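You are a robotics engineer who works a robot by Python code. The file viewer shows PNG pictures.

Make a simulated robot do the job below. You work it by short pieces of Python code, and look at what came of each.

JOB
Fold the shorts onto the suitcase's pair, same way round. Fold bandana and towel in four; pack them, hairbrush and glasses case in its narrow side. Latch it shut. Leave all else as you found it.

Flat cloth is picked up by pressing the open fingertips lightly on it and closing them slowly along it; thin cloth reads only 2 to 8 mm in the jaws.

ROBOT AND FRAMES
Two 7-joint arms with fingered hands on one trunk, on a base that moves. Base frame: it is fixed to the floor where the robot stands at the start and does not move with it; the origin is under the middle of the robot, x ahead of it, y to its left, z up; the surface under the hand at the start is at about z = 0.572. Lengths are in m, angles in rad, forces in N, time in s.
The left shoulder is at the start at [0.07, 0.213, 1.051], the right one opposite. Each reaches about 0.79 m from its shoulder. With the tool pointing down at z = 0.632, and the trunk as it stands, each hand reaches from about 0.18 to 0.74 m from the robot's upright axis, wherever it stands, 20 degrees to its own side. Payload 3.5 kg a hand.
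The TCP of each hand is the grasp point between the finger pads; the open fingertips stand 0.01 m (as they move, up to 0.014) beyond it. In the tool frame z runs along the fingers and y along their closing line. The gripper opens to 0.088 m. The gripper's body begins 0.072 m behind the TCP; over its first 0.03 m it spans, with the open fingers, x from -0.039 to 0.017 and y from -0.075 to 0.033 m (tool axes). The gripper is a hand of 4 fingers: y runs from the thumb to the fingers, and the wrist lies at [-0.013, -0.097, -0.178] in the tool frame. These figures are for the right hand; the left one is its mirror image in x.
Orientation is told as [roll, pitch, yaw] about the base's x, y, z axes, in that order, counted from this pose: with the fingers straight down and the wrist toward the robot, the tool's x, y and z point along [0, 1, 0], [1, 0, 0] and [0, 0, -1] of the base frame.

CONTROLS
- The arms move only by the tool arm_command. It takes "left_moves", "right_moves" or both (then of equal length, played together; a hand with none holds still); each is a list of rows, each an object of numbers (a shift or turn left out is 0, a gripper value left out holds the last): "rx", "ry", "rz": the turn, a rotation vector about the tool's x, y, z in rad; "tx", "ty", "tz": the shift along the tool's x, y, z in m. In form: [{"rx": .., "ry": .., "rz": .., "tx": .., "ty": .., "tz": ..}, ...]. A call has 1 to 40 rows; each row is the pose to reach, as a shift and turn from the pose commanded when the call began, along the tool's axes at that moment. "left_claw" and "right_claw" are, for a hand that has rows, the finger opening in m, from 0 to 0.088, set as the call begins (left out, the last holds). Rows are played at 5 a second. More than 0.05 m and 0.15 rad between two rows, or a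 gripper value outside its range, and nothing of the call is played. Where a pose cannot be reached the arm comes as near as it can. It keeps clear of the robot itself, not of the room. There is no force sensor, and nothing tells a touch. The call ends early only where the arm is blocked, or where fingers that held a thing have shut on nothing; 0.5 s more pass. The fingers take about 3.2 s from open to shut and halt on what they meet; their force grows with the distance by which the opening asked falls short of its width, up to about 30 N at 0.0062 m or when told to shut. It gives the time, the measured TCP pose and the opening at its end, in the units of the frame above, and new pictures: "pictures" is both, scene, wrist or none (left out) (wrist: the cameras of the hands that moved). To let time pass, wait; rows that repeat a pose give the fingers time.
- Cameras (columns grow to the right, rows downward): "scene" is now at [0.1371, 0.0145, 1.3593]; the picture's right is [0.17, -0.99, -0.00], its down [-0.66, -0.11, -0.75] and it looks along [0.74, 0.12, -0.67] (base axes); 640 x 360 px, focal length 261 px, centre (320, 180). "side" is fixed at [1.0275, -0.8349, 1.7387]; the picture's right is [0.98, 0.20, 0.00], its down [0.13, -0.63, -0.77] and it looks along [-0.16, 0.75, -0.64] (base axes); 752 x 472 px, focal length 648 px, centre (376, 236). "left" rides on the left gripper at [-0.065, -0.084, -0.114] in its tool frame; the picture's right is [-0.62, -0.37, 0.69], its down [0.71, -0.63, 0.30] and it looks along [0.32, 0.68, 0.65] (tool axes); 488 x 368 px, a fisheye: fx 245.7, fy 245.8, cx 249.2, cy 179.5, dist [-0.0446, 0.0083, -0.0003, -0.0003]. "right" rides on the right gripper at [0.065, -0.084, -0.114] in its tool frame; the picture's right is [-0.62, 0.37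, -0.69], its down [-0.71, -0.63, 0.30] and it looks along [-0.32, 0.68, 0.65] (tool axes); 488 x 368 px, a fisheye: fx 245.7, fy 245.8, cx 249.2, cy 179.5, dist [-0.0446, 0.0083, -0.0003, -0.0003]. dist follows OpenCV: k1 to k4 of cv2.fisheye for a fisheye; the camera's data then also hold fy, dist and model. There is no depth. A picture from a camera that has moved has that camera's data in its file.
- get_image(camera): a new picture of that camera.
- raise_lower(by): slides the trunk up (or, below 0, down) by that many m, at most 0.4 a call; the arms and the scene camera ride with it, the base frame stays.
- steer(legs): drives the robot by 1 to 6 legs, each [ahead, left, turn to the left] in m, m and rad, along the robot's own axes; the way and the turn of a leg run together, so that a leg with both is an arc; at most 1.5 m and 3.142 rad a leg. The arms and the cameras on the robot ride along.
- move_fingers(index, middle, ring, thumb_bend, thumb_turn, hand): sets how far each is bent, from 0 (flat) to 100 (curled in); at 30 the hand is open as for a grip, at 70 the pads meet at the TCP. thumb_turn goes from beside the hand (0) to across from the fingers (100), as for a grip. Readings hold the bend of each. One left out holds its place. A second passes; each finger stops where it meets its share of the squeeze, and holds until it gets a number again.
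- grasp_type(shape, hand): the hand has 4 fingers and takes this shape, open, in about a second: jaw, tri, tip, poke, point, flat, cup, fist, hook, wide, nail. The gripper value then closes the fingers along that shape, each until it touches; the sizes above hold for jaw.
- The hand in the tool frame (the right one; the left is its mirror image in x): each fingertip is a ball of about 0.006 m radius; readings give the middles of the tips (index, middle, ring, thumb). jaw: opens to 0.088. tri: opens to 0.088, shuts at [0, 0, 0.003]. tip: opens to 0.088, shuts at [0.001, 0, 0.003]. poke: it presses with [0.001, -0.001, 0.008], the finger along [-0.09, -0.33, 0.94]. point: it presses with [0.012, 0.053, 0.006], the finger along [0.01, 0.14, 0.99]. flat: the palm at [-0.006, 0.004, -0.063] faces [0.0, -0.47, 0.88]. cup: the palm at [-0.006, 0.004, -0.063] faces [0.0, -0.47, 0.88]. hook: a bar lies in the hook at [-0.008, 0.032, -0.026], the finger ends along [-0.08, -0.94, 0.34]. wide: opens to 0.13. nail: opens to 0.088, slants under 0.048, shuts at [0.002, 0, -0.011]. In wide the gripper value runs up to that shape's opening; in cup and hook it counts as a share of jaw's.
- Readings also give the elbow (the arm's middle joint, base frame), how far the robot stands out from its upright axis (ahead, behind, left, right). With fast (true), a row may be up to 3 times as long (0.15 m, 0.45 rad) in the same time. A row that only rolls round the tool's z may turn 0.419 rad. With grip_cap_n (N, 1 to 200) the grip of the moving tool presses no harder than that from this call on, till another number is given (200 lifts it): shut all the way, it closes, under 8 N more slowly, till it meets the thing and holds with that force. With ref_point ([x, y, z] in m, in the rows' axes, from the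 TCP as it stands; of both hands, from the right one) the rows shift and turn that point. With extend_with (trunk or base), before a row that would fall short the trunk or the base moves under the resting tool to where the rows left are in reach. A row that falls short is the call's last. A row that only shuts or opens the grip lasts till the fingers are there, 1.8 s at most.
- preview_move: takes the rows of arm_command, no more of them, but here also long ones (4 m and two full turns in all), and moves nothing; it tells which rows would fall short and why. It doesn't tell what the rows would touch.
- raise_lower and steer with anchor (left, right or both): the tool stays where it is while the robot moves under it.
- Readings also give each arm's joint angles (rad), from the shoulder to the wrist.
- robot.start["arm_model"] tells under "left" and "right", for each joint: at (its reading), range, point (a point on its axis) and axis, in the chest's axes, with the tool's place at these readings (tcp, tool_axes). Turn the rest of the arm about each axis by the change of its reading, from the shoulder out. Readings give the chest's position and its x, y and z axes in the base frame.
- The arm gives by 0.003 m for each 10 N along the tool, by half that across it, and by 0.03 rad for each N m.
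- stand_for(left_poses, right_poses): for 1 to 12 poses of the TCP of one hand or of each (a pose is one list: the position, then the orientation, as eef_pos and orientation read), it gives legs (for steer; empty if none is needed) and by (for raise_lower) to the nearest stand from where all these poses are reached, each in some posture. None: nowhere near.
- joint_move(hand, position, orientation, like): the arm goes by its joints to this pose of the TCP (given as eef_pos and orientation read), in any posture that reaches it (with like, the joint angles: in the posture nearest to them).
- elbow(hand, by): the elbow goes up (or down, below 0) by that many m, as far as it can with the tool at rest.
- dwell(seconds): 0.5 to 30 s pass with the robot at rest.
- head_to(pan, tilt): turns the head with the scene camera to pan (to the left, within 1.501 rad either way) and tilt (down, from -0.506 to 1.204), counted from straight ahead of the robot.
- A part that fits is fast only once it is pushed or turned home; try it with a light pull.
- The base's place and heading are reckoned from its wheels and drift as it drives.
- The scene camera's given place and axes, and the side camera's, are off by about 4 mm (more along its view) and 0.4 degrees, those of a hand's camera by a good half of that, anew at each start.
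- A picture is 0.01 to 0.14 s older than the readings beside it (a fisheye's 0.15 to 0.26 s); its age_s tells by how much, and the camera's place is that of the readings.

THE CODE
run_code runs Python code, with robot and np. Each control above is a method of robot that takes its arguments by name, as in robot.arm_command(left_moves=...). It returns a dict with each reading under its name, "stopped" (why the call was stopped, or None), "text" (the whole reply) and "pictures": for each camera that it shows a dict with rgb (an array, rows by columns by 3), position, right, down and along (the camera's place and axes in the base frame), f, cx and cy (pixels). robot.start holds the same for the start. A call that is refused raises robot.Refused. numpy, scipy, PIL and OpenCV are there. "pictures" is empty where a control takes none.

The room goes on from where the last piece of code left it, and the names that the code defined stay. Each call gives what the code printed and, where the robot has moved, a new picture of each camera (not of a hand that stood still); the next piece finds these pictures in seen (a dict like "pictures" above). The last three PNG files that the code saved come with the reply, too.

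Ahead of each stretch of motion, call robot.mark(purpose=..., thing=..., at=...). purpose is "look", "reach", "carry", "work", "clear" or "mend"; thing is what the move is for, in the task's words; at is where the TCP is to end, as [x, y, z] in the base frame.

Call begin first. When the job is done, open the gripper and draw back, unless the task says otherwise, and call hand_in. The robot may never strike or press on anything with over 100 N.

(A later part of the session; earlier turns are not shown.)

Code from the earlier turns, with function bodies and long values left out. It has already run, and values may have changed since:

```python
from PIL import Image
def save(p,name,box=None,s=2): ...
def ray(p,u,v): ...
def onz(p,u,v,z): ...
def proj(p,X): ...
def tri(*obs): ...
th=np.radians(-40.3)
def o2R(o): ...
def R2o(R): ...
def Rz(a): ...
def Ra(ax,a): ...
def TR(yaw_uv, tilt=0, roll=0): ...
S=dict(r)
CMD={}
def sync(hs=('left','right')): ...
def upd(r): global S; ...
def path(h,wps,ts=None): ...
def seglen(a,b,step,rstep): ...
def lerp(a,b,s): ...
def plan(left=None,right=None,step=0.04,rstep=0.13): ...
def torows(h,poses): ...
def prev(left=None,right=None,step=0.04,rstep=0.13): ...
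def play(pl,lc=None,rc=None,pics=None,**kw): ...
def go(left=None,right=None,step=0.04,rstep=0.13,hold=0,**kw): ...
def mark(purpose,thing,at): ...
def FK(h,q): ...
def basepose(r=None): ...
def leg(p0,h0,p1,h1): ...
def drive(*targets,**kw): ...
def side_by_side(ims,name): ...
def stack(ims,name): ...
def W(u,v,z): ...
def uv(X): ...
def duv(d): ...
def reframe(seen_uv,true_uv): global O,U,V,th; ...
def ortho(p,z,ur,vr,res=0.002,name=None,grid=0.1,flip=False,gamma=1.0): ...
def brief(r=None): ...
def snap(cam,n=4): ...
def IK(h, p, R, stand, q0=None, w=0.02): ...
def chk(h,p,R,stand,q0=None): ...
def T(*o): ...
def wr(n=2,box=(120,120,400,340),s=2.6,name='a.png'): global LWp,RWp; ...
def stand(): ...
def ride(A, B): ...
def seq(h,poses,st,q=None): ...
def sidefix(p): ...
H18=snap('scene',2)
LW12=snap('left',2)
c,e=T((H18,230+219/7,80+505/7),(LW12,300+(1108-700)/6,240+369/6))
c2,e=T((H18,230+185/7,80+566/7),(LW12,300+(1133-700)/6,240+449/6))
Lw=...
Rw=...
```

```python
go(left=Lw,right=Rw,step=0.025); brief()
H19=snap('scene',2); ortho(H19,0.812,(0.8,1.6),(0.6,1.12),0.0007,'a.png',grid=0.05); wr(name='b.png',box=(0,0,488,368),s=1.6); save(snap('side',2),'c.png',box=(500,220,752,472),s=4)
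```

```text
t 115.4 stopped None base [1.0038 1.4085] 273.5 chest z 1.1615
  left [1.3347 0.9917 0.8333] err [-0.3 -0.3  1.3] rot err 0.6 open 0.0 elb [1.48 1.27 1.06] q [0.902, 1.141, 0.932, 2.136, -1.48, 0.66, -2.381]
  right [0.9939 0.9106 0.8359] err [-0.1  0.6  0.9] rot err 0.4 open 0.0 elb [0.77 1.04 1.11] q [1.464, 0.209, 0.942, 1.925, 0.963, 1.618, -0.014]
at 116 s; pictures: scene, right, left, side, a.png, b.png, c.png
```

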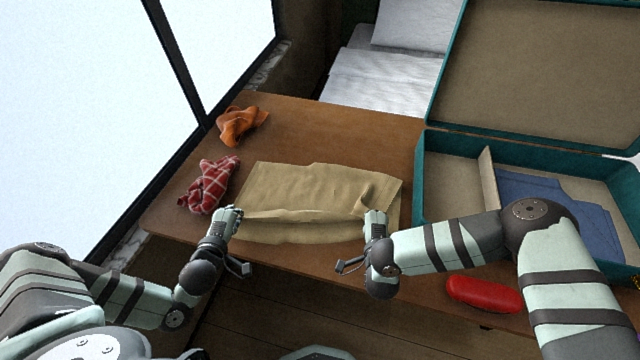

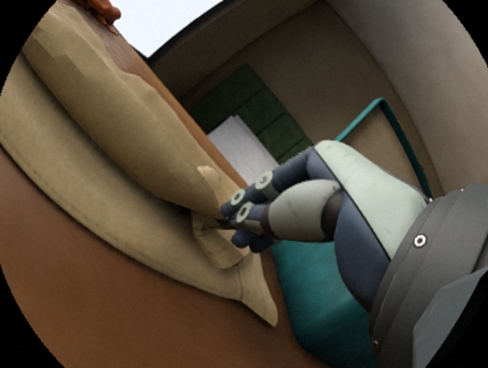

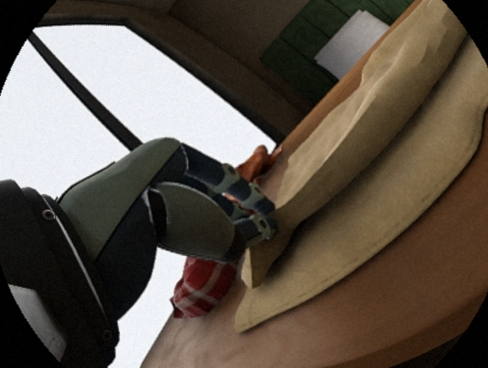

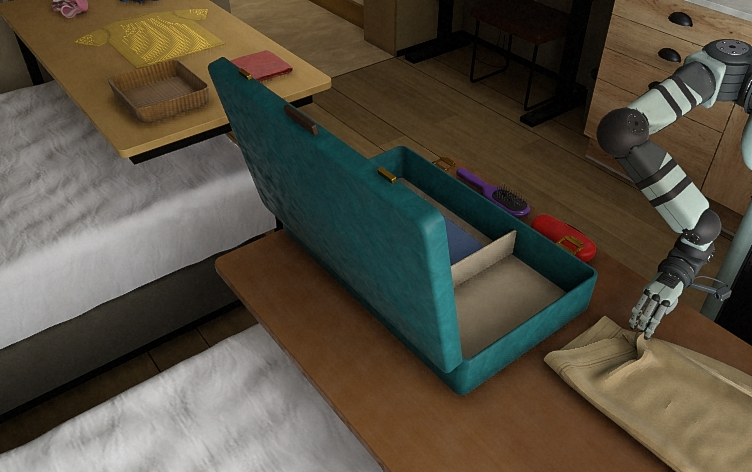

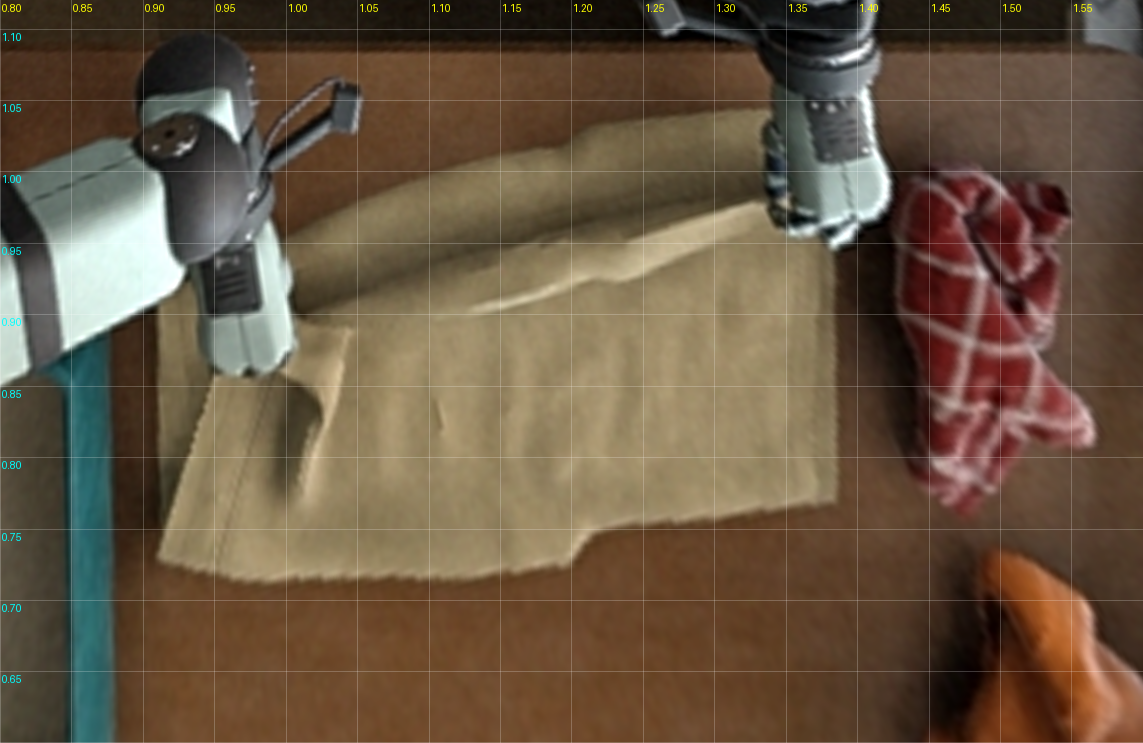

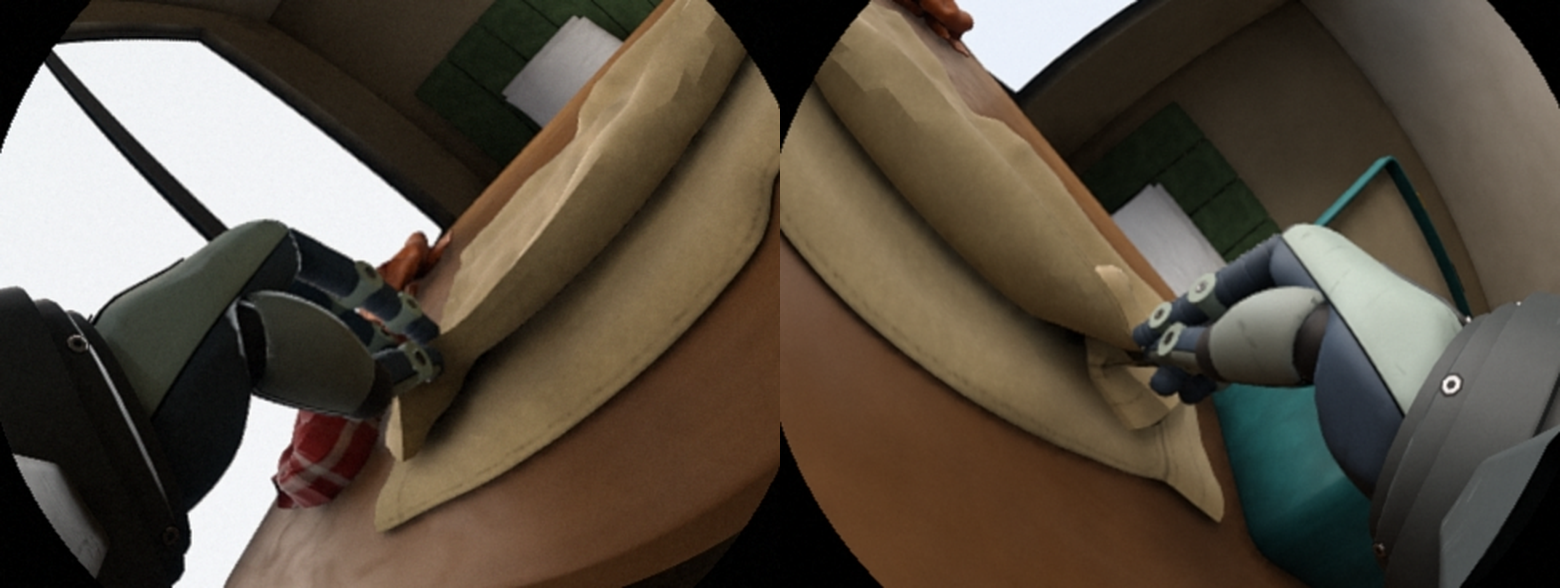

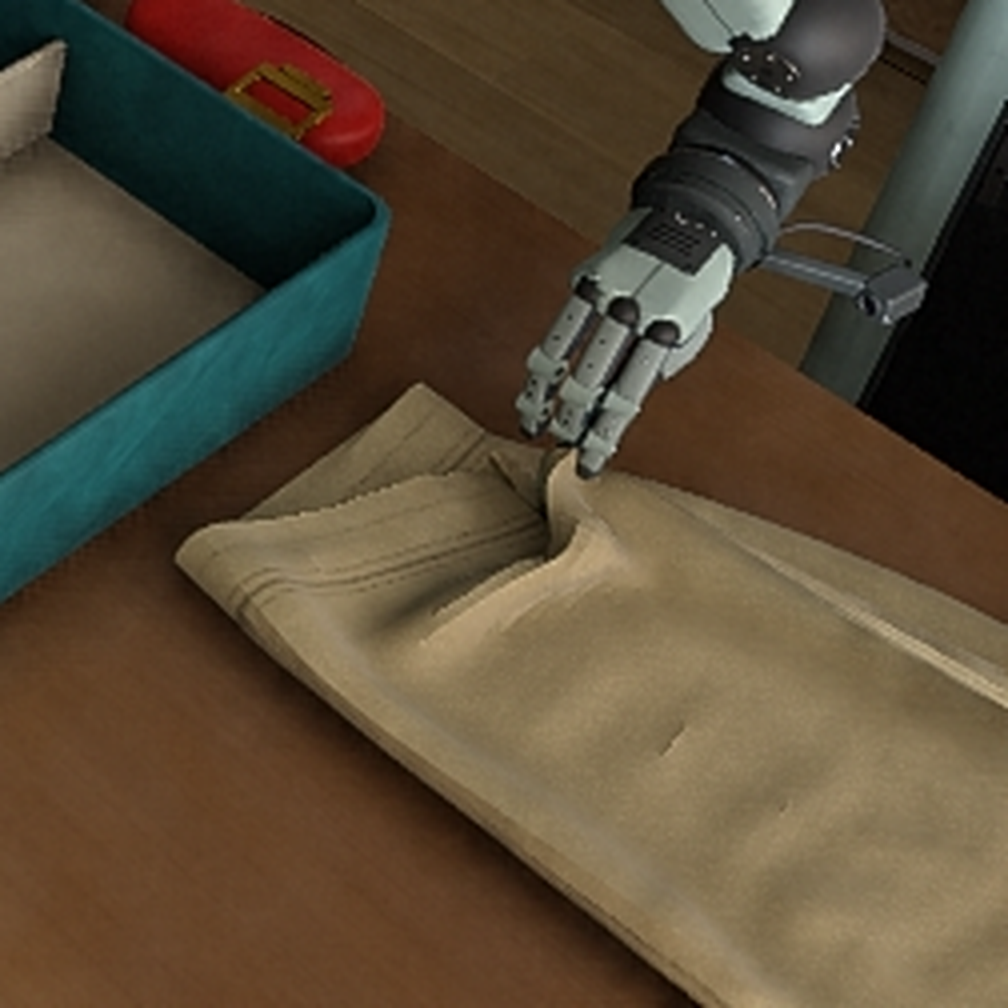

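```python
go(left=[(W(1.335,1.018,0.826),TR(280,38))],right=[(W(0.984,0.938,0.828),TR(278,38))],step=0.01); brief()
A2=snap('scene',1)
mark('clear','shorts',W(0.98,0.99,0.87))
go(left=[CMD['left']],right=[CMD['right']],lc=0.02,rc=0.02)
Lw=[(W(1.335,1.045,0.835),TR(280,32)),(W(1.335,1.05,0.88),TR(280,15))]; Rw=[(W(0.98,0.97,0.838),TR(278,34)),(W(0.99,0.995,0.885),TR(275,15))]
prev(left=Lw,right=Rw,step=0.02)
go(left=Lw,right=Rw,step=0.02); brief()
H20=snap('scene',3); stack([ortho(A2,0.812,(0.8,1.6),(0.68,1.12),0.0008,grid=0.05),ortho(H20,0.812,(0.8,1.6),(0.68,1.12),0.0008,grid=0.05)],'a.png'); wr(name='b.png',box=(0,0,488,368),s=1.6); save(snap('side',2),'c.png',box=(500,220,752,472),s=4)
```

```text
t 116.8 stopped None base [1.0038 1.4085] 273.5 chest z 1.1615
  left [1.3345 1.0173 0.8275] err [-0.5 -0.7  1.5] rot err 0.6 open 0.0 elb [1.49 1.3  1.05] q [0.649, 1.185, 1.143, 2.176, -1.48, 0.562, -2.456]
  right [0.9848 0.9394 0.8295] err [0.8 1.4 1.5] rot err 0.3 open 0.0 elb [0.76 1.04 1.09] q [1.381, 0.269, 0.972, 2.002, 0.941, 1.742, -0.084]
left hand would fall short: row 5 (row 5: joint 4 at its end (1 is at the shoulder); short by 0.006 m and 0.035 rad; the last pose is in reach with the trunk moved by 0.05 m; with extend_with the robot looks for a place from which the rows are in reach)
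left fingertips at the last pose, as now bent (base frame): [[1.624, -0.139, 0.882], [1.635, -0.147, 0.882], [1.647, -0.154, 0.885], [1.645, -0.116, 0.874]]
right fingertips at the last pose, as now bent (base frame): [[1.344, 0.055, 0.887], [1.332, 0.063, 0.887], [1.322, 0.074, 0.89], [1.36, 0.083, 0.88]]
t 120.8 stopped None base [1.0038 1.4085] 273.5 chest z 1.162
  left [1.3353 1.0492 0.8754] err [ 0.3 -0.8 -4.6] rot err 1.8 open 0.0192 elb [1.52 1.37 1.15] q [0.953, 1.637, 1.372, 2.513, -0.318, 0.944, -1.752]
  right [0.99   0.9956 0.886 ] err [0.  0.6 1. ] rot err 0.2 open 0.0205 elb [0.68 1.15 0.95] q [0.613, 0.511, 2.019, 2.327, 0.339, 1.733, -1.639]
at 121 s; pictures: scene, right, left, side, a.png, b.png, c.png
```

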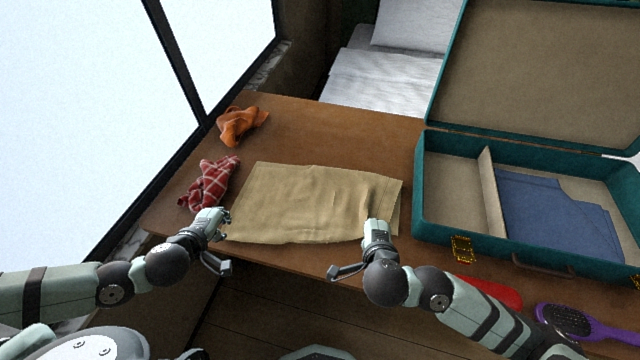

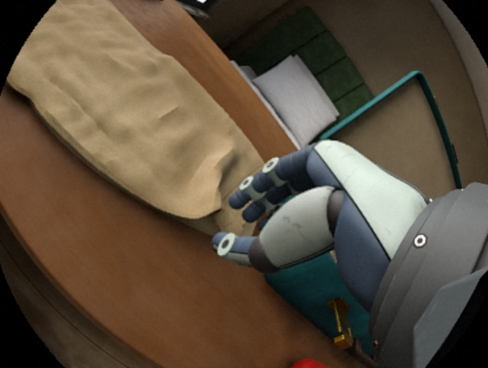

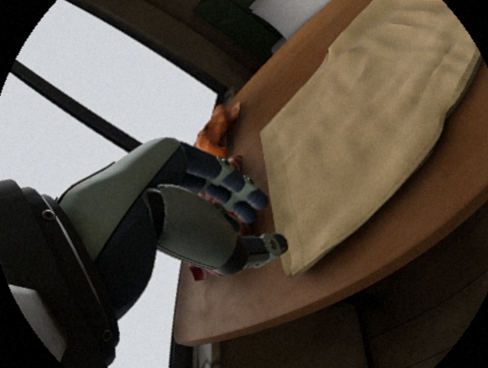

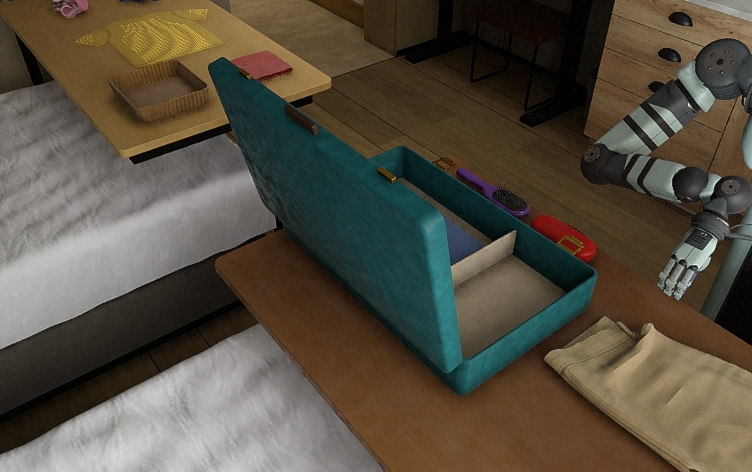

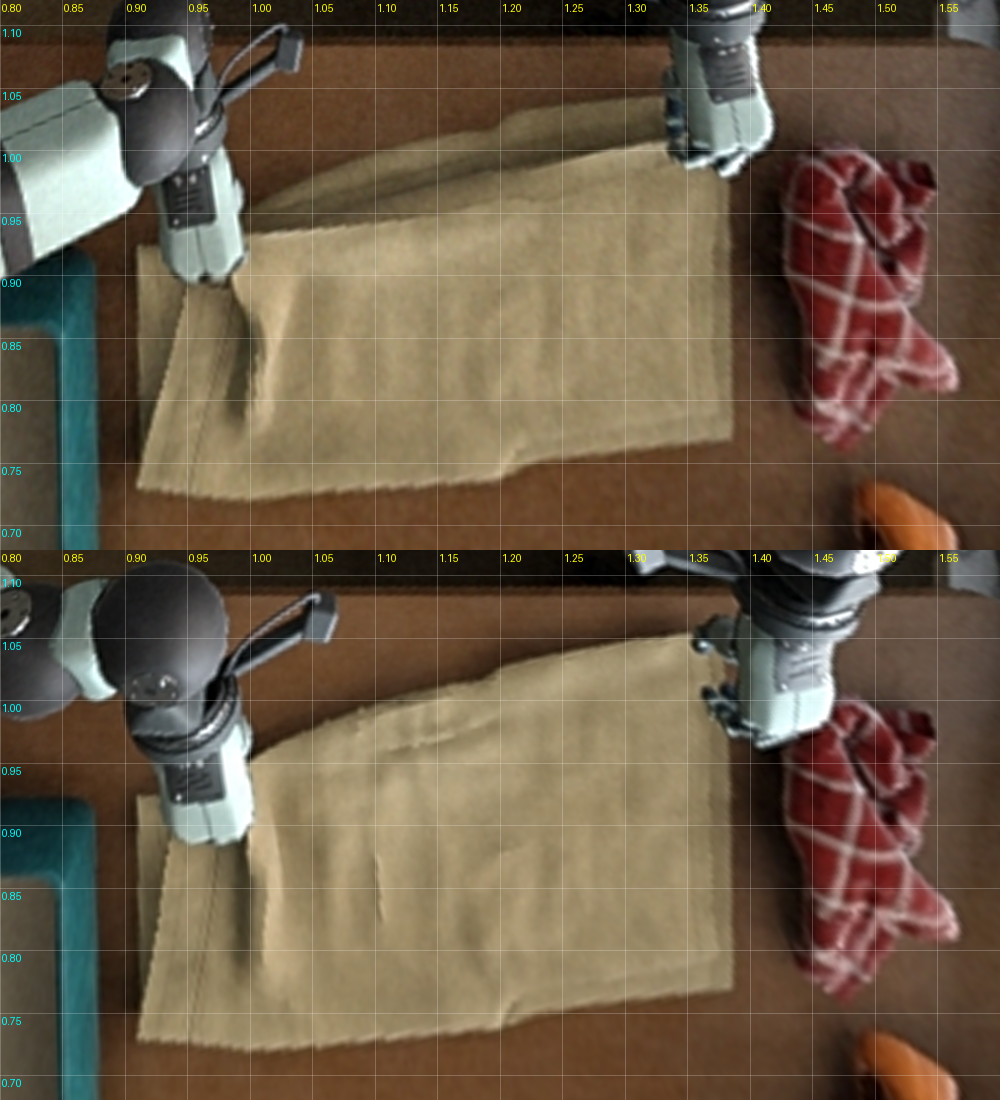

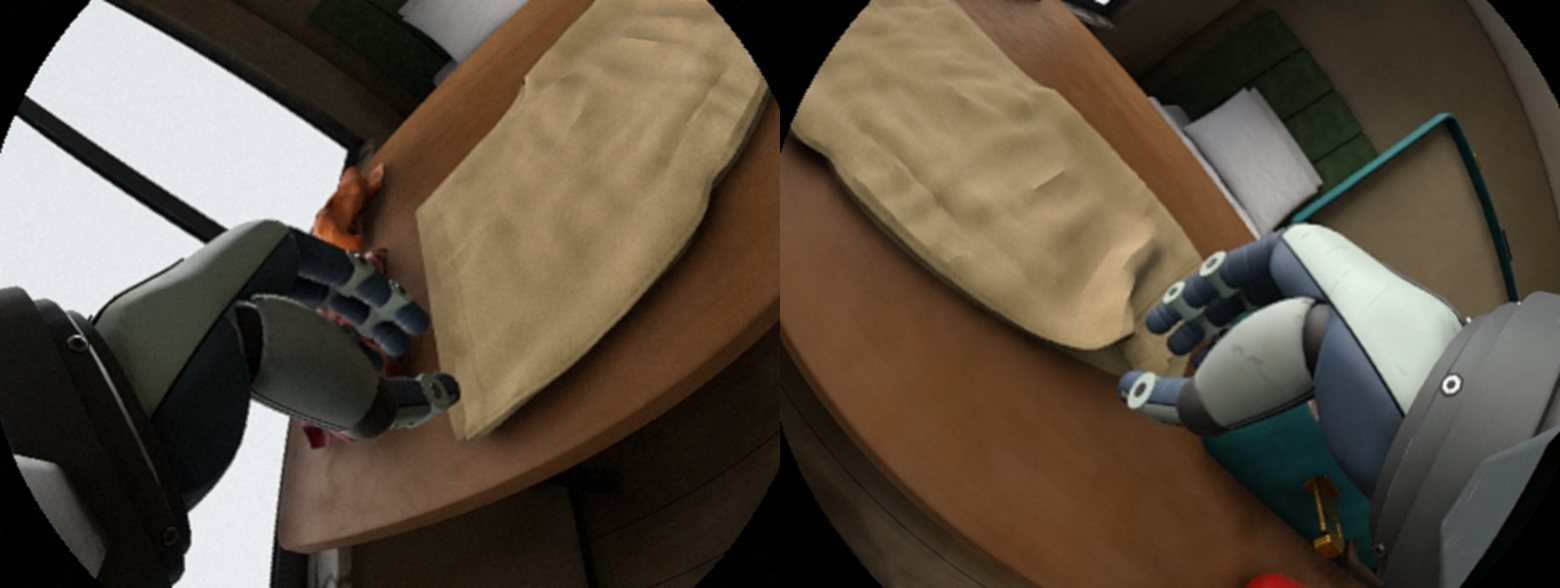

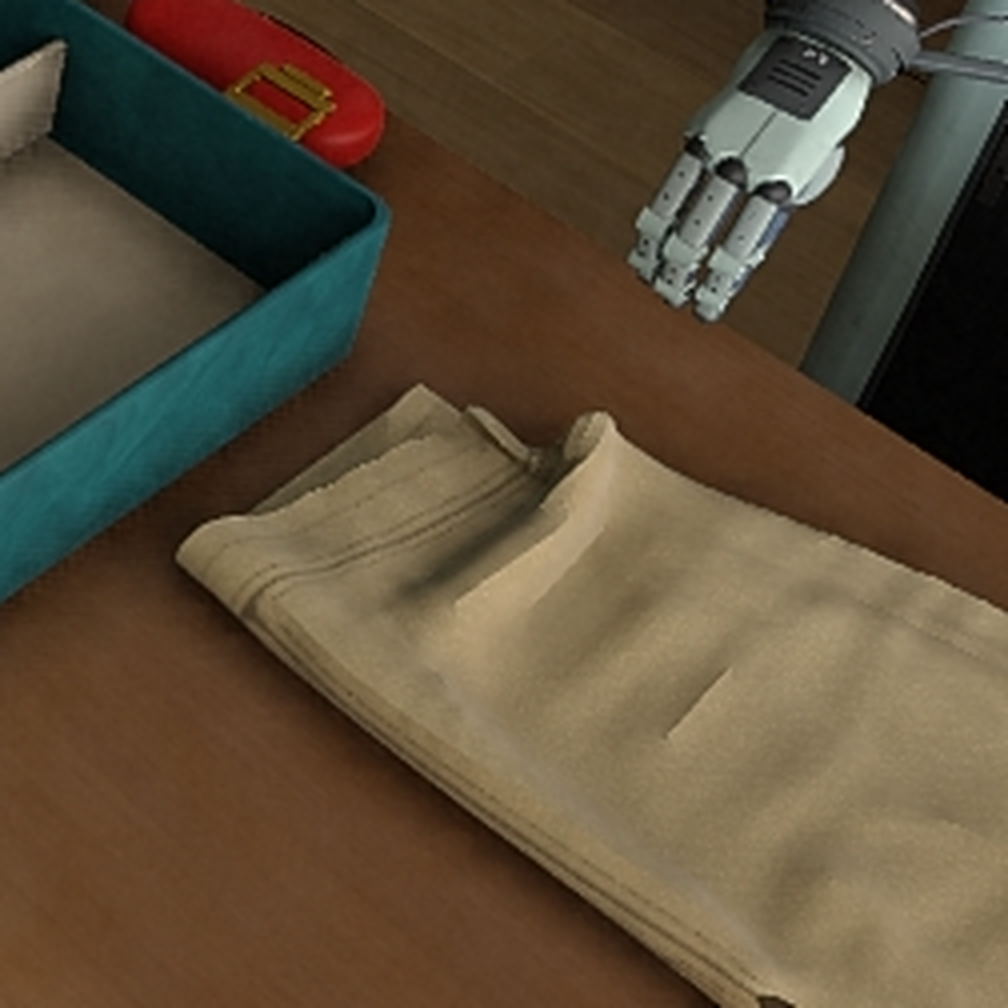

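```python
sync()
def pair(mid,ang,d):
    # ang: direction (deg) from the right pinch to the left pinch
    e=np.array([np.cos(np.radians(ang)),np.sin(np.radians(ang))])*d/2
    return W(mid[0]+e[0],mid[1]+e[1],mid[2]),W(mid[0]-e[0],mid[1]-e[1],mid[2])
d=0.21; s0=stand()
qL=[2.2,0.6,0.6,1.5,0.5,0.1,-0.6]; qR=[2.0,0.1,0.8,1.9,0.8,0.5,0.1]
def both(mid,ang,yl,yr,tl,tr,st):
    global qL,qR
    pl,pr=pair(mid,ang,d); qL=chk('left',pl,TR(yl,tl),st,qL); qR=chk('right',pr,TR(yr,tr),st,qR)
both((1.175,0.875,0.81),270,268,272,0,0,s0)
both((1.15,0.85,0.98),280,275,280,0,0,s0)
both((1.10,0.82,1.12),315,300,305,5,5,s0)
both((1.06,0.80,1.13),350,325,330,10,10,s0)
print('at case')
for st in [(0.40,1.25,282,1.26),(0.42,1.28,278,1.22)]:
    q0=(qL,qR)
    both((0.495,0.64,1.23),360,335,340,10,10,st); both((0.495,0.59,1.10),360,335,340,5,5,st); both((0.495,0.75,0.96),360,335,340,0,0,st); both((0.495,0.865,0.85),360,335,340,0,0,st); print()
    qL,qR=q0
```

```text
left [1.175 0.77  0.81 ] err 0.000 0.00 q [ 1.72  0.22  0.67  1.21  0.44  0.14 -0.52] elb [1.28 1.06 1.18]
right [1.175 0.98  0.81 ] err 0.000 0.00 q [ 1.41 -0.38  1.31  1.24  1.4   0.72  0.11] elb [0.95 1.07 1.11]
left [1.168 0.747 0.98 ] err 0.000 0.00 q [ 2.04  0.17  0.76  1.2   0.74 -0.1  -0.4 ] elb [1.27 1.08 1.28]
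right [1.132 0.953 0.98 ] err 0.000 0.00 q [ 1.9  -0.13  1.46  1.63  1.45  0.32  0.09] elb [0.88 1.05 1.25]
left [1.174 0.746 1.12 ] err 0.000 0.00 q [ 2.22 -0.06  0.74  0.9   1.14 -0.31 -0.18] elb [1.2  1.1  1.32]
right [1.026 0.894 1.12 ] err 0.000 0.00 q [ 2.05  0.44  1.64  1.76  1.25  0.06 -0.72] elb [0.71 1.07 1.29]
left [1.163 0.782 1.13 ] err 0.000 0.00 q [ 2.17 -0.36  0.51  0.65  1.45 -0.51  0.06] elb [1.12 1.1  1.29]
right [0.957 0.818 1.13 ] err 0.000 0.00 q [ 1.98  0.61  1.54  1.38  0.98 -0.38 -1.52] elb [0.67 1.08 1.27]
at case
left [0.6  0.64 1.23] err 0.013 0.09 q [ 2.2  -0.38  0.64  0.7   1.45 -0.43  0.16] elb [0.55 0.97 1.4 ]
right [0.39 0.64 1.23] err 0.000 0.00 q [ 2.01  0.67  1.49  1.29  1.01 -0.51 -1.67] elb [0.1  0.88 1.36]
left [0.6  0.59 1.1 ] err 0.020 0.14 q [ 1.87 -0.38  0.57  0.53  1.25 -0.35  0.25] elb [0.56 0.94 1.32]
right [0.39 0.59 1.1 ] err 0.000 0.00 q [ 1.79  0.53  1.35  1.04  0.85 -0.52 -1.83] elb [0.14 0.85 1.31]
left [0.6  0.75 0.96] err 0.000 0.00 q [ 1.89 -0.16  0.77  1.44  1.28 -0.03  0.88] elb [0.62 0.93 1.33]
right [0.39 0.75 0.96] err 0.000 0.00 q [ 1.58  0.83  1.29  1.86  0.66  0.06 -1.6 ] elb [0.06 0.88 1.25]
left [0.6   0.865 0.85 ] err 0.000 0.00 q [ 1.65 -0.18  0.69  1.75  1.29  0.26  1.32] elb [0.61 0.93 1.26]
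right [0.39  0.865 0.85 ] err 0.000 0.00 q [ 1.26  0.85  1.15  2.07  0.34  0.44 -1.78] elb [0.05 0.89 1.18]

left [0.6  0.64 1.23] err 0.022 0.15 q [ 2.21 -0.38  0.51  0.59  1.42 -0.54  0.1 ] elb [0.55 0.99 1.36]
right [0.39 0.64 1.23] err 0.000 0.00 q [ 2.13  0.41  1.23  0.88  0.92 -0.84 -1.73] elb [0.16 0.92 1.36]
left [0.6  0.59 1.1 ] err 0.025 0.18 q [ 1.95 -0.38  0.27  0.56  1.07 -0.65  0.4 ] elb [0.56 0.96 1.3 ]
right [0.39 0.59 1.1 ] err 0.000 0.00 q [ 1.87  0.24  1.04  0.6   0.7  -0.92 -1.76] elb [0.21 0.89 1.29]
left [0.6  0.75 0.96] err 0.000 0.00 q [ 2.06 -0.25  0.57  1.43  1.1  -0.28  0.93] elb [0.59 0.97 1.33]
right [0.39 0.75 0.96] err 0.000 0.00 q [ 1.83  0.69  1.05  1.73  0.54 -0.16 -1.54] elb [0.09 0.92 1.27]
left [0.6   0.865 0.85 ] err 0.000 0.00 q [ 1.87 -0.27  0.57  1.81  1.1   0.04  1.38] elb [0.59 0.95 1.28]
right [0.39  0.865 0.85 ] err 0.000 0.00 q [ 1.58  0.76  0.94  2.04  0.33  0.27 -1.64] elb [0.07 0.92 1.21]
at 121 s; pictures: none, as the robot has not moved
```

```python
mark('reach','shorts',W(1.175,0.99,0.85))
r=upd(robot.elbow(hand='right',by=0.25)); sync(); brief()
Lw=[(W(1.27,0.88,0.90),TR(272,5)),(W(1.175,0.752,0.86),TR(268,0))]; Rw=[(W(1.05,0.99,0.89),TR(274,5)),(W(1.175,0.998,0.86),TR(274,0))]
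prev(left=Lw,right=Rw)
```

```text
t 123.1 stopped None base [1.0038 1.4085] 273.5 chest z 1.1612
  left [1.3353 1.049  0.8757] err [0. 0. 0.] rot err 0.0 open 0.0192 elb [1.52 1.37 1.15] q [0.955, 1.639, 1.374, 2.517, -0.312, 0.946, -1.751]
  right [0.9902 0.9948 0.8863] err [0. 0. 0.] rot err 0.0 open 0.0205 elb [0.77 1.03 1.14] q [1.588, 0.213, 0.668, 2.292, -1.41, 1.817, -2.068]
every row is in reach
left fingertips at the last pose, as now bent (base frame): [[1.3, -0.241, 0.857], [1.309, -0.251, 0.857], [1.319, -0.261, 0.86], [1.327, -0.221, 0.857]]
right fingertips at the last pose, as now bent (base frame): [[1.478, -0.071, 0.857], [1.468, -0.062, 0.856], [1.456, -0.052, 0.86], [1.496, -0.042, 0.858]]
at 123 s; pictures: scene, side
```

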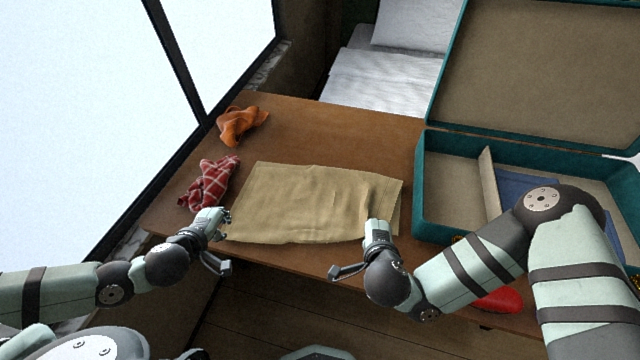

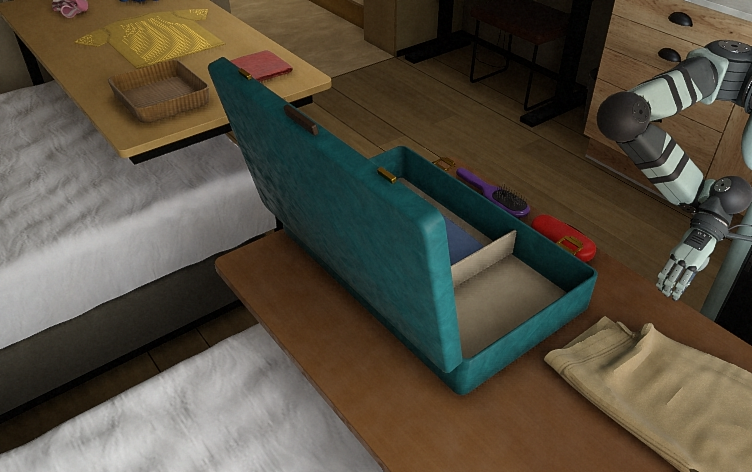

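```python
go(left=Lw,right=Rw,lc=0.04,rc=0.04,step=0.035); brief()
wr(n=3,name='a.png',box=(60,60,440,368),s=2); LW13,RW13=LWp,RWp; H21=snap('scene',3)
side_by_side([ortho(LW13,0.808,(1.08,1.28),(0.68,0.86),0.0004,grid=0.02),ortho(RW13,0.806,(1.08,1.28),(0.92,1.10),0.0004,grid=0.02)],'b.png')
```

```text
t 126.4 stopped None base [1.0038 1.4085] 273.5 chest z 1.1624
  left [1.175  0.7516 0.8586] err [-0.  -0.4 -1.4] rot err 0.1 open 0.0387 elb [1.32 1.08 1.12] q [1.403, 0.387, 1.644, 1.058, 0.899, 0.445, -1.189]
  right [1.175  0.9978 0.8596] err [ 0.  -0.2 -0.4] rot err 0.6 open 0.0394 elb [0.89 1.11 0.98] q [0.878, -0.182, 1.595, 1.546, -0.941, 1.847, -2.52]
at 126 s; pictures: scene, right, left, side, a.png, b.png
```

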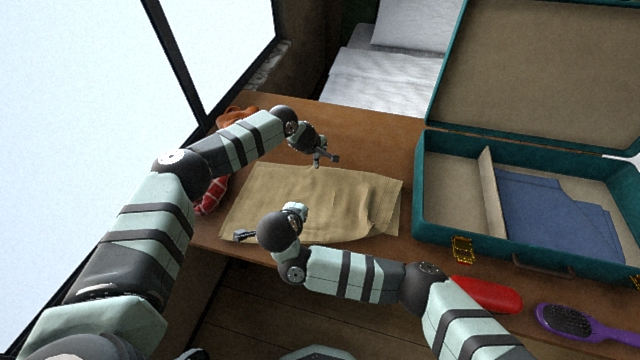

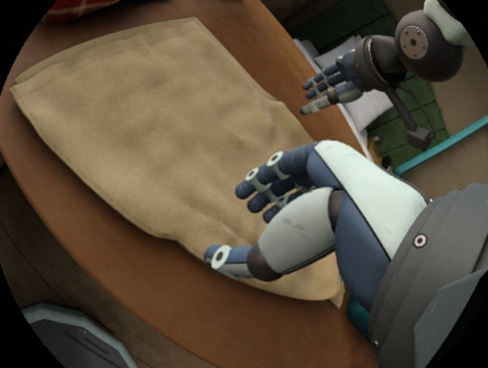

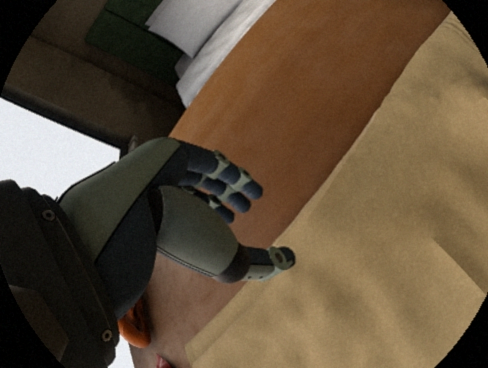

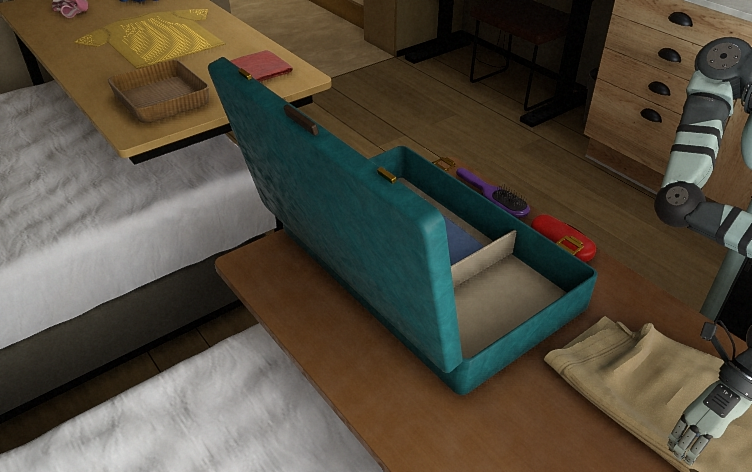

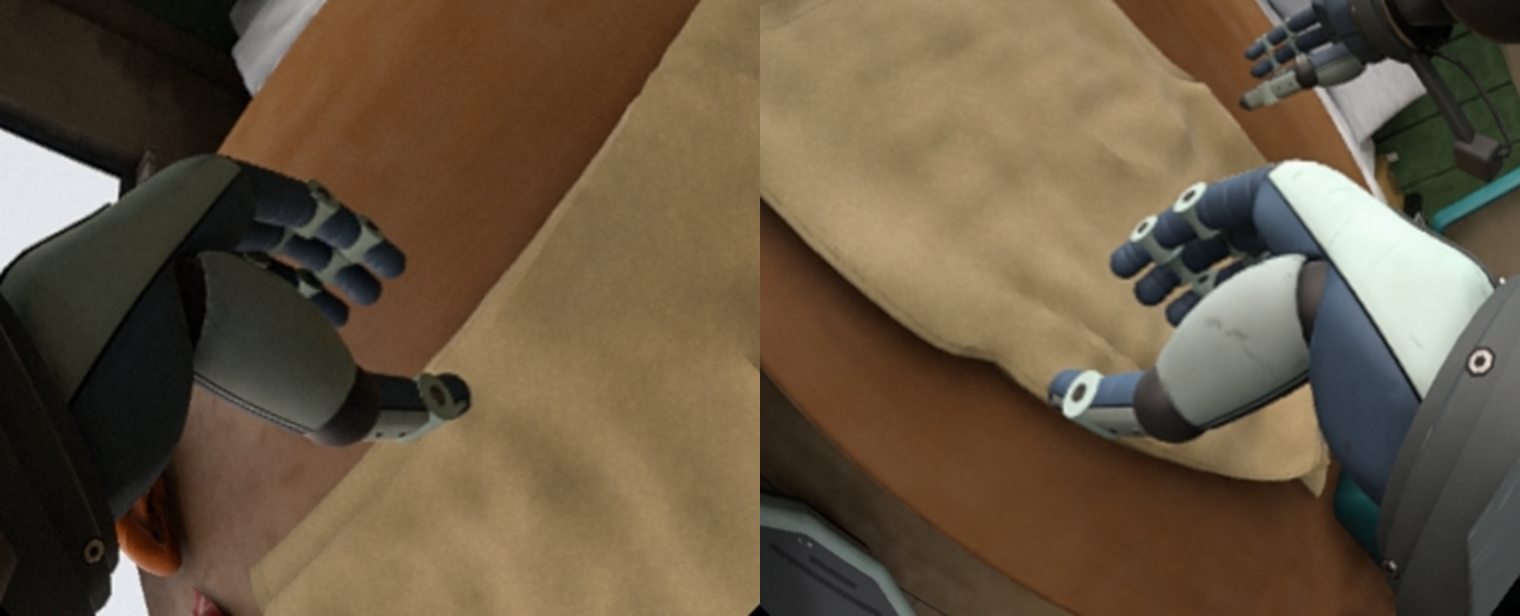

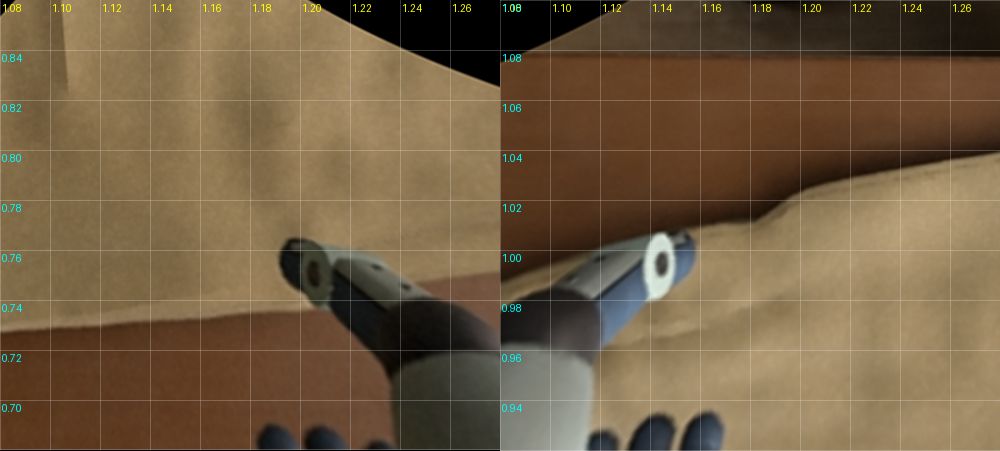

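```python
def rel(pose,st_to,st_from=None):
    # pose wanted when the robot stands at st_to -> same robot-relative pose at the present stand
    s=st_from or stand(); p,R=pose; M=Rz(np.radians(s[2]-st_to[2]))
    return (W(s[0],s[1],s[3])+M@(p-W(st_to[0],st_to[1],st_to[3])),M@R)
d=0.215
stC=(0.40,1.21,281,1.25)
def PP(mid,ang,yl,yr,tl,tr):
    pl,pr=pair(mid,ang,d); return (pl,TR(yl,tl)),(pr,TR(yr,tr))
lift=[PP((1.175,0.872,0.81),270,268,274,0,0),PP((1.16,0.86,0.98),275,272,278,0,0),PP((1.12,0.83,1.12),310,292,305,5,5),PP((1.08,0.83,1.135),352.5,315,330,10,10)]
drape=[PP((0.495,0.64,1.22),360,322,338,10,10),PP((0.495,0.59,1.10),360,322,338,5,5),PP((0.495,0.75,0.96),360,325,338,0,0),PP((0.495,0.865,0.85),360,330,338,0,0)]
Lw=[a for a,b in lift]+[rel(a,stC) for a,b in drape]; Rw=[b for a,b in lift]+[rel(b,stC) for a,b in drape]
print([uv(p).round(3) for p,R in Lw]); print([uv(p).round(3) for p,R in Rw])
prev(left=Lw,right=Rw)
print('flipped'); q=seq('right',Rw,stand())
print('normal'); q=seq('right',Rw,stand(),[1.41,-0.38,1.31,1.24,1.4,0.72,0.11])
```

```text
[array([1.175, 0.764, 0.81 ]), array([1.169, 0.753, 0.98 ]), array([1.189, 0.748, 1.12 ]), array([1.187, 0.816, 1.135]), array([1.13 , 0.817, 1.132]), array([1.124, 0.767, 1.012]), array([1.145, 0.926, 0.872]), array([1.16 , 1.04 , 0.762])]
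[array([1.175, 0.979, 0.81 ]), array([1.151, 0.967, 0.98 ]), array([1.051, 0.912, 1.12 ]), array([0.973, 0.844, 1.135]), array([0.917, 0.845, 1.132]), array([0.911, 0.795, 1.012]), array([0.932, 0.954, 0.872]), array([0.947, 1.068, 0.762])]
left hand would fall short: row 20, 21, 22, 23, 24, 25, 26, 27, 28, 29, 30, 31, 32 (row 20: the arm would meet the other arm; short by 0.007 m and 0.0 rad; the last pose is in reach with the trunk moved by 0.05 m; with extend_with the robot looks for a place from which the rows are in reach)
right hand would fall short: row 10, 11, 12, 13, 14, 15, 16, 17, 18, 19, 20, 21, 22, 23, 24, 25, 26, 27, 28, 29, 30, 31, 32 (row 10: the arm would meet the robot's body; short by 0.034 m and 0.087 rad; another posture of the arm reaches the last pose; with extend_with the robot looks for a place from which the rows are in reach)
left fingertips at the last pose, as now bent (base frame): [[1.503, -0.042, 0.759], [1.517, -0.04, 0.758], [1.53, -0.038, 0.762], [1.5, 0.011, 0.758]]
right fingertips at the last pose, as now bent (base frame): [[1.382, 0.13, 0.759], [1.368, 0.127, 0.758], [1.354, 0.122, 0.762], [1.362, 0.18, 0.76]]
flipped
right [1.175 0.979 0.81 ] err 0.000 0.00 q [ 0.7  -0.19  1.69  1.41 -0.87  1.62 -2.57] elb [0.89 1.14 0.95]
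right [1.151 0.967 0.98 ] err 0.001 0.01 q [ 0.8  -0.21  2.18  1.76 -0.09  1.99 -2.31] elb [0.89 1.11 0.98]
right [1.051 0.912 1.12 ] err 0.025 0.23 q [ 0.88 -0.18  2.55  1.99 -0.16  1.99 -2.98] elb [0.88 1.09 1.  ]
right [0.973 0.844 1.135] err 0.066 0.71 q [ 0.86 -0.01  2.55  2.04 -0.01  1.8  -2.98] elb [0.83 1.08 0.99]
right [0.917 0.845 1.132] err 0.074 0.80 q [ 0.82  0.13  2.55  2.15 -0.05  1.81 -2.98] elb [0.79 1.09 0.98]
right [0.911 0.795 1.012] err 0.063 0.76 q [ 0.67  0.24  2.55  1.88  0.2   1.41 -2.98] elb [0.75 1.12 0.95]
right [0.932 0.954 0.872] err 0.044 0.49 q [ 0.12  0.35  2.55  2.26  0.24  1.38 -2.98] elb [0.71 1.26 0.88]
right [0.947 1.068 0.762] err 0.000 0.00 q [ 0.19  0.67  2.53  2.17  1.08  0.73 -2.07] elb [0.63 1.24 0.93]
normal
right [1.175 0.979 0.81 ] err 0.000 0.00 q [ 1.42 -0.36  1.31  1.26  1.37  0.72  0.07] elb [0.94 1.07 1.11]
right [1.151 0.967 0.98 ] err 0.000 0.00 q [ 1.95 -0.22  1.43  1.58  1.45  0.27  0.17] elb [0.91 1.06 1.26]
right [1.051 0.912 1.12 ] err 0.000 0.00 q [ 2.09  0.37  1.61  1.78  1.24  0.06 -0.62] elb [0.73 1.07 1.31]
right [0.973 0.844 1.135] err 0.000 0.00 q [ 2.01  0.63  1.55  1.52  0.97 -0.33 -1.41] elb [0.66 1.08 1.27]
right [0.917 0.845 1.132] err 0.000 0.00 q [ 2.02  0.76  1.54  1.54  0.99 -0.4  -1.51] elb [0.63 1.1  1.26]
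right [0.911 0.795 1.012] err 0.000 0.00 q [ 1.82  0.65  1.4   1.33  0.86 -0.37 -1.68] elb [0.66 1.07 1.22]
right [0.932 0.954 0.872] err 0.000 0.00 q [ 1.59  0.86  1.3   2.04  0.7   0.18 -1.49] elb [0.6  1.1  1.16]
right [0.947 1.068 0.762] err 0.000 0.00 q [ 1.23  0.87  1.14  2.21  0.33  0.59 -1.76] elb [0.6  1.11 1.08]
at 126 s; pictures: scene, side
```

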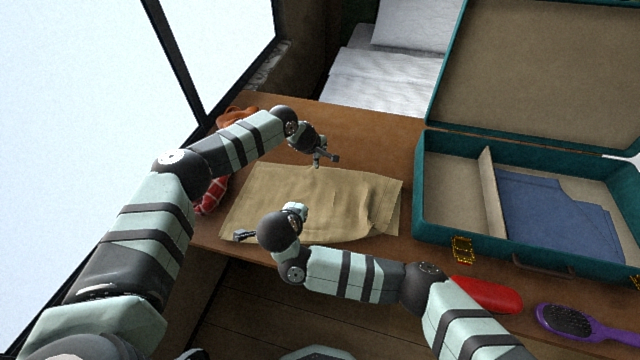

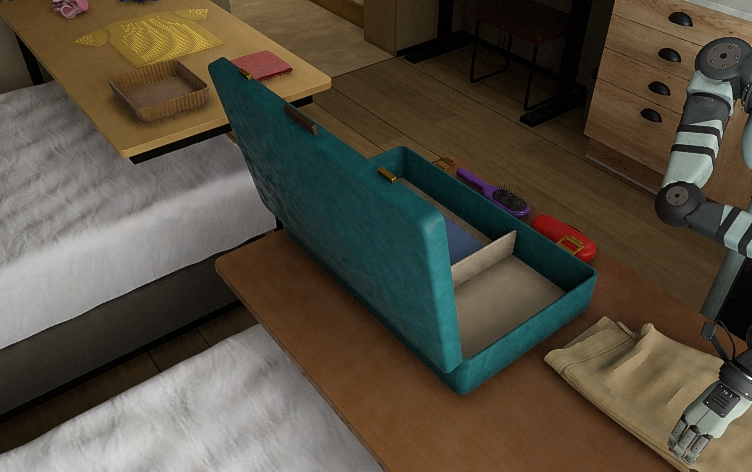

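```python
def fkw(h,q,st=None):
    st=st or stand(); Rc=Rz(th+np.radians(st[2])); c=W(st[0],st[1],st[3])+Rc@np.array([0.007,0,0]); pts,R=FK(h,q)
    return pts@Rc.T+c,Rc@R
def jpath(h,q0,q1,n=9):
    for s in np.linspace(0,1,n):
        pts,R=fkw(h,np.array(q0)*(1-s)+np.array(q1)*s); cam=pts[-1]+R@np.array([0.065 if h=='right' else -0.065,-0.084,-0.114])
        print('tcp',uv(pts[-1]).round(3),'wrist',uv(pts[5]).round(2),'elb',uv(pts[3]).round(2),'cam',uv(cam).round(2))
qn=chk('right',W(1.175,0.995,0.86),TR(276,0),stand(),[1.5,-0.25,1.2,1.4,1.25,0.7,0.0])
jpath('right',S['right_joint angles'],qn)
print(fkw('left',S['left_joint angles'])[0][3:].round(2) , [uv(x).round(2) for x in fkw('left',S['left_joint angles'])[0][3:]])
```

```text
right [1.175 0.995 0.86 ] err 0.000 0.00 q [ 1.6  -0.38  1.31  1.43  1.45  0.56  0.23] elb [0.95 1.07 1.16]
tcp [1.175 0.994 0.863] wrist [1.16 1.09 1.04] elb [0.89 1.11 0.98] cam [1.23 1.08 0.98]
tcp [1.216 0.967 0.9  ] wrist [1.18 1.1  1.05] elb [0.9  1.09 1.  ] cam [1.26 1.08 0.99]
tcp [1.262 0.963 0.929] wrist [1.2  1.12 1.05] elb [0.91 1.08 1.02] cam [1.29 1.1  1.  ]
tcp [1.303 0.978 0.94 ] wrist [1.2  1.12 1.04] elb [0.91 1.07 1.05] cam [1.3  1.12 1.01]
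tcp [1.326 1.001 0.93 ] wrist [1.21 1.13 1.03] elb [0.92 1.07 1.07] cam [1.3  1.14 1.  ]
tcp [1.325 1.02  0.905] wrist [1.2  1.13 1.02] elb [0.93 1.06 1.09] cam [1.29 1.15 0.99]
tcp [1.296 1.027 0.876] wrist [1.19 1.12 1.02] elb [0.93 1.06 1.12] cam [1.28 1.14 0.98]
tcp [1.244 1.017 0.857] wrist [1.17 1.1  1.02] elb [0.94 1.06 1.14] cam [1.26 1.12 0.97]
tcp [1.175 0.995 0.86 ] wrist [1.15 1.09 1.04] elb [0.95 1.07 1.16] cam [1.23 1.09 0.97]
[[ 1.64 -0.1   1.12]
 [ 1.43 -0.18  1.1 ]
 [ 1.39 -0.18  1.04]
 [ 1.37 -0.2   1.  ]
 [ 1.31 -0.23  0.86]] [array([1.32, 1.07, 1.12]), array([1.22, 0.87, 1.1 ]), array([1.19, 0.85, 1.04]), array([1.19, 0.81, 1.  ]), array([1.17, 0.75, 0.86])]
at 126 s; pictures: none, as the robot has not moved
```

```python
def jmove(h,p,R,like):
    r=upd(robot.joint_move(hand=h,position=[float(x) for x in p],orientation=[float(x) for x in R2o(R)],like=[float(x) for x in like])); sync([h]); brief(); return r
qn=chk('right',W(1.172,0.995,0.86),TR(282,0),stand(),[1.5,-0.25,1.2,1.4,1.25,0.7,0.0])
r=jmove('right',W(1.172,0.995,0.86),TR(282,0),qn)
lift=[PP((1.175,0.872,0.81),270,268,282,0,0),PP((1.15,0.86,0.98),278,274,288,0,0),PP((1.11,0.83,1.12),310,292,308,5,5),PP((1.08,0.83,1.135),352.5,315,330,10,10)]
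Lw=[a for a,b in lift]+[rel(a,stC) for a,b in drape]; Rw=[b for a,b in lift]+[rel(b,stC) for a,b in drape]
prev(left=Lw,right=Rw)
```

```text
right [1.172 0.995 0.86 ] err 0.000 0.00 q [ 1.58 -0.31  1.34  1.5   1.4   0.61  0.11] elb [0.93 1.06 1.16]
t 129.8 stopped None base [1.0038 1.4085] 273.5 chest z 1.1617
  left [1.1752 0.7515 0.8587] err [ 0.2 -0.5 -1.3] rot err 0.1 open 0.0387 elb [1.32 1.08 1.12] q [1.403, 0.389, 1.646, 1.059, 0.901, 0.447, -1.189]
  right [1.1723 0.9942 0.8596] err [0. 0. 0.] rot err 0.0 open 0.0394 elb [0.93 1.06 1.17] q [1.621, -0.309, 1.312, 1.506, 1.37, 0.579, 0.122]
every row is in reach
left fingertips at the last pose, as now bent (base frame): [[1.503, -0.042, 0.758], [1.517, -0.04, 0.757], [1.53, -0.038, 0.761], [1.5, 0.011, 0.758]]
right fingertips at the last pose, as now bent (base frame): [[1.381, 0.13, 0.759], [1.367, 0.126, 0.758], [1.353, 0.122, 0.762], [1.36, 0.18, 0.76]]
at 130 s; pictures: scene, right, side
```

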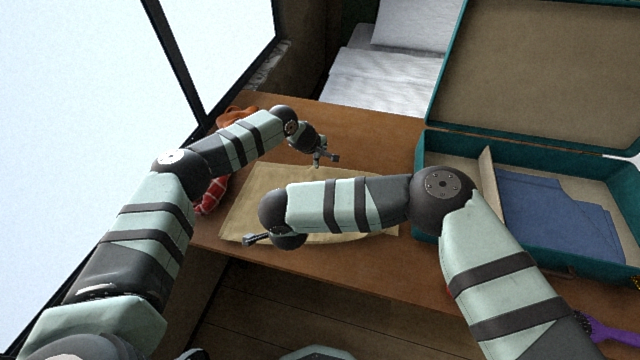

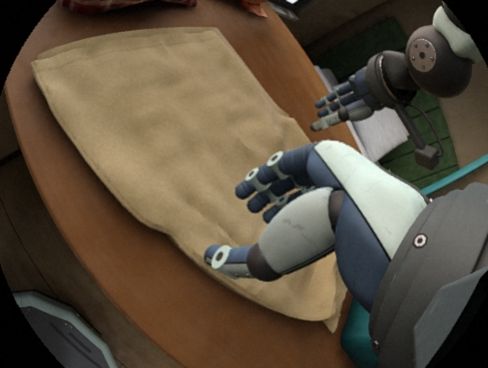

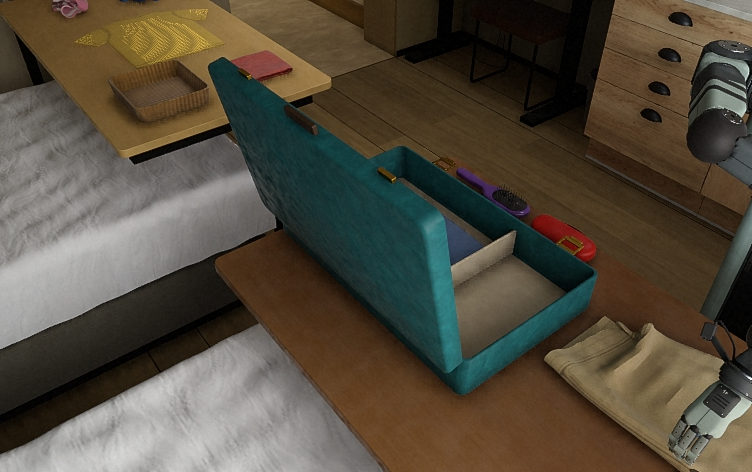

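```python
RW14=snap('right',3); ortho(RW14,0.806,(1.08,1.28),(0.92,1.10),0.0004,'b.png',grid=0.02)
mark('reach','shorts',W(1.172,0.998,0.807))
RL=TR(270,-5); RR=TR(282,5)
go(left=[(W(1.173,0.746,0.825),RL),(W(1.173,0.746,0.8095),RL)],right=[(W(1.172,0.999,0.825),RR),(W(1.172,0.999,0.807),RR)],step=[0.02,0.009]); brief()
wr(n=2,name='a.png')
```

```text
t 131.0 stopped None base [1.0038 1.4085] 273.5 chest z 1.1632
  left [1.1735 0.7445 0.8117] err [ 0.5 -1.5  2.2] rot err 0.4 open 0.0387 elb [1.27 1.07 1.1 ] q [1.358, 0.22, 1.592, 0.716, 0.855, 0.325, -1.269]
  right [1.1721 1.     0.8099] err [0.1 1.  2.9] rot err 0.2 open 0.0397 elb [0.94 1.07 1.14] q [1.546, -0.375, 1.126, 1.48, 1.258, 0.712, 0.19]
at 131 s; pictures: scene, right, left, side, b.png, a.png
```

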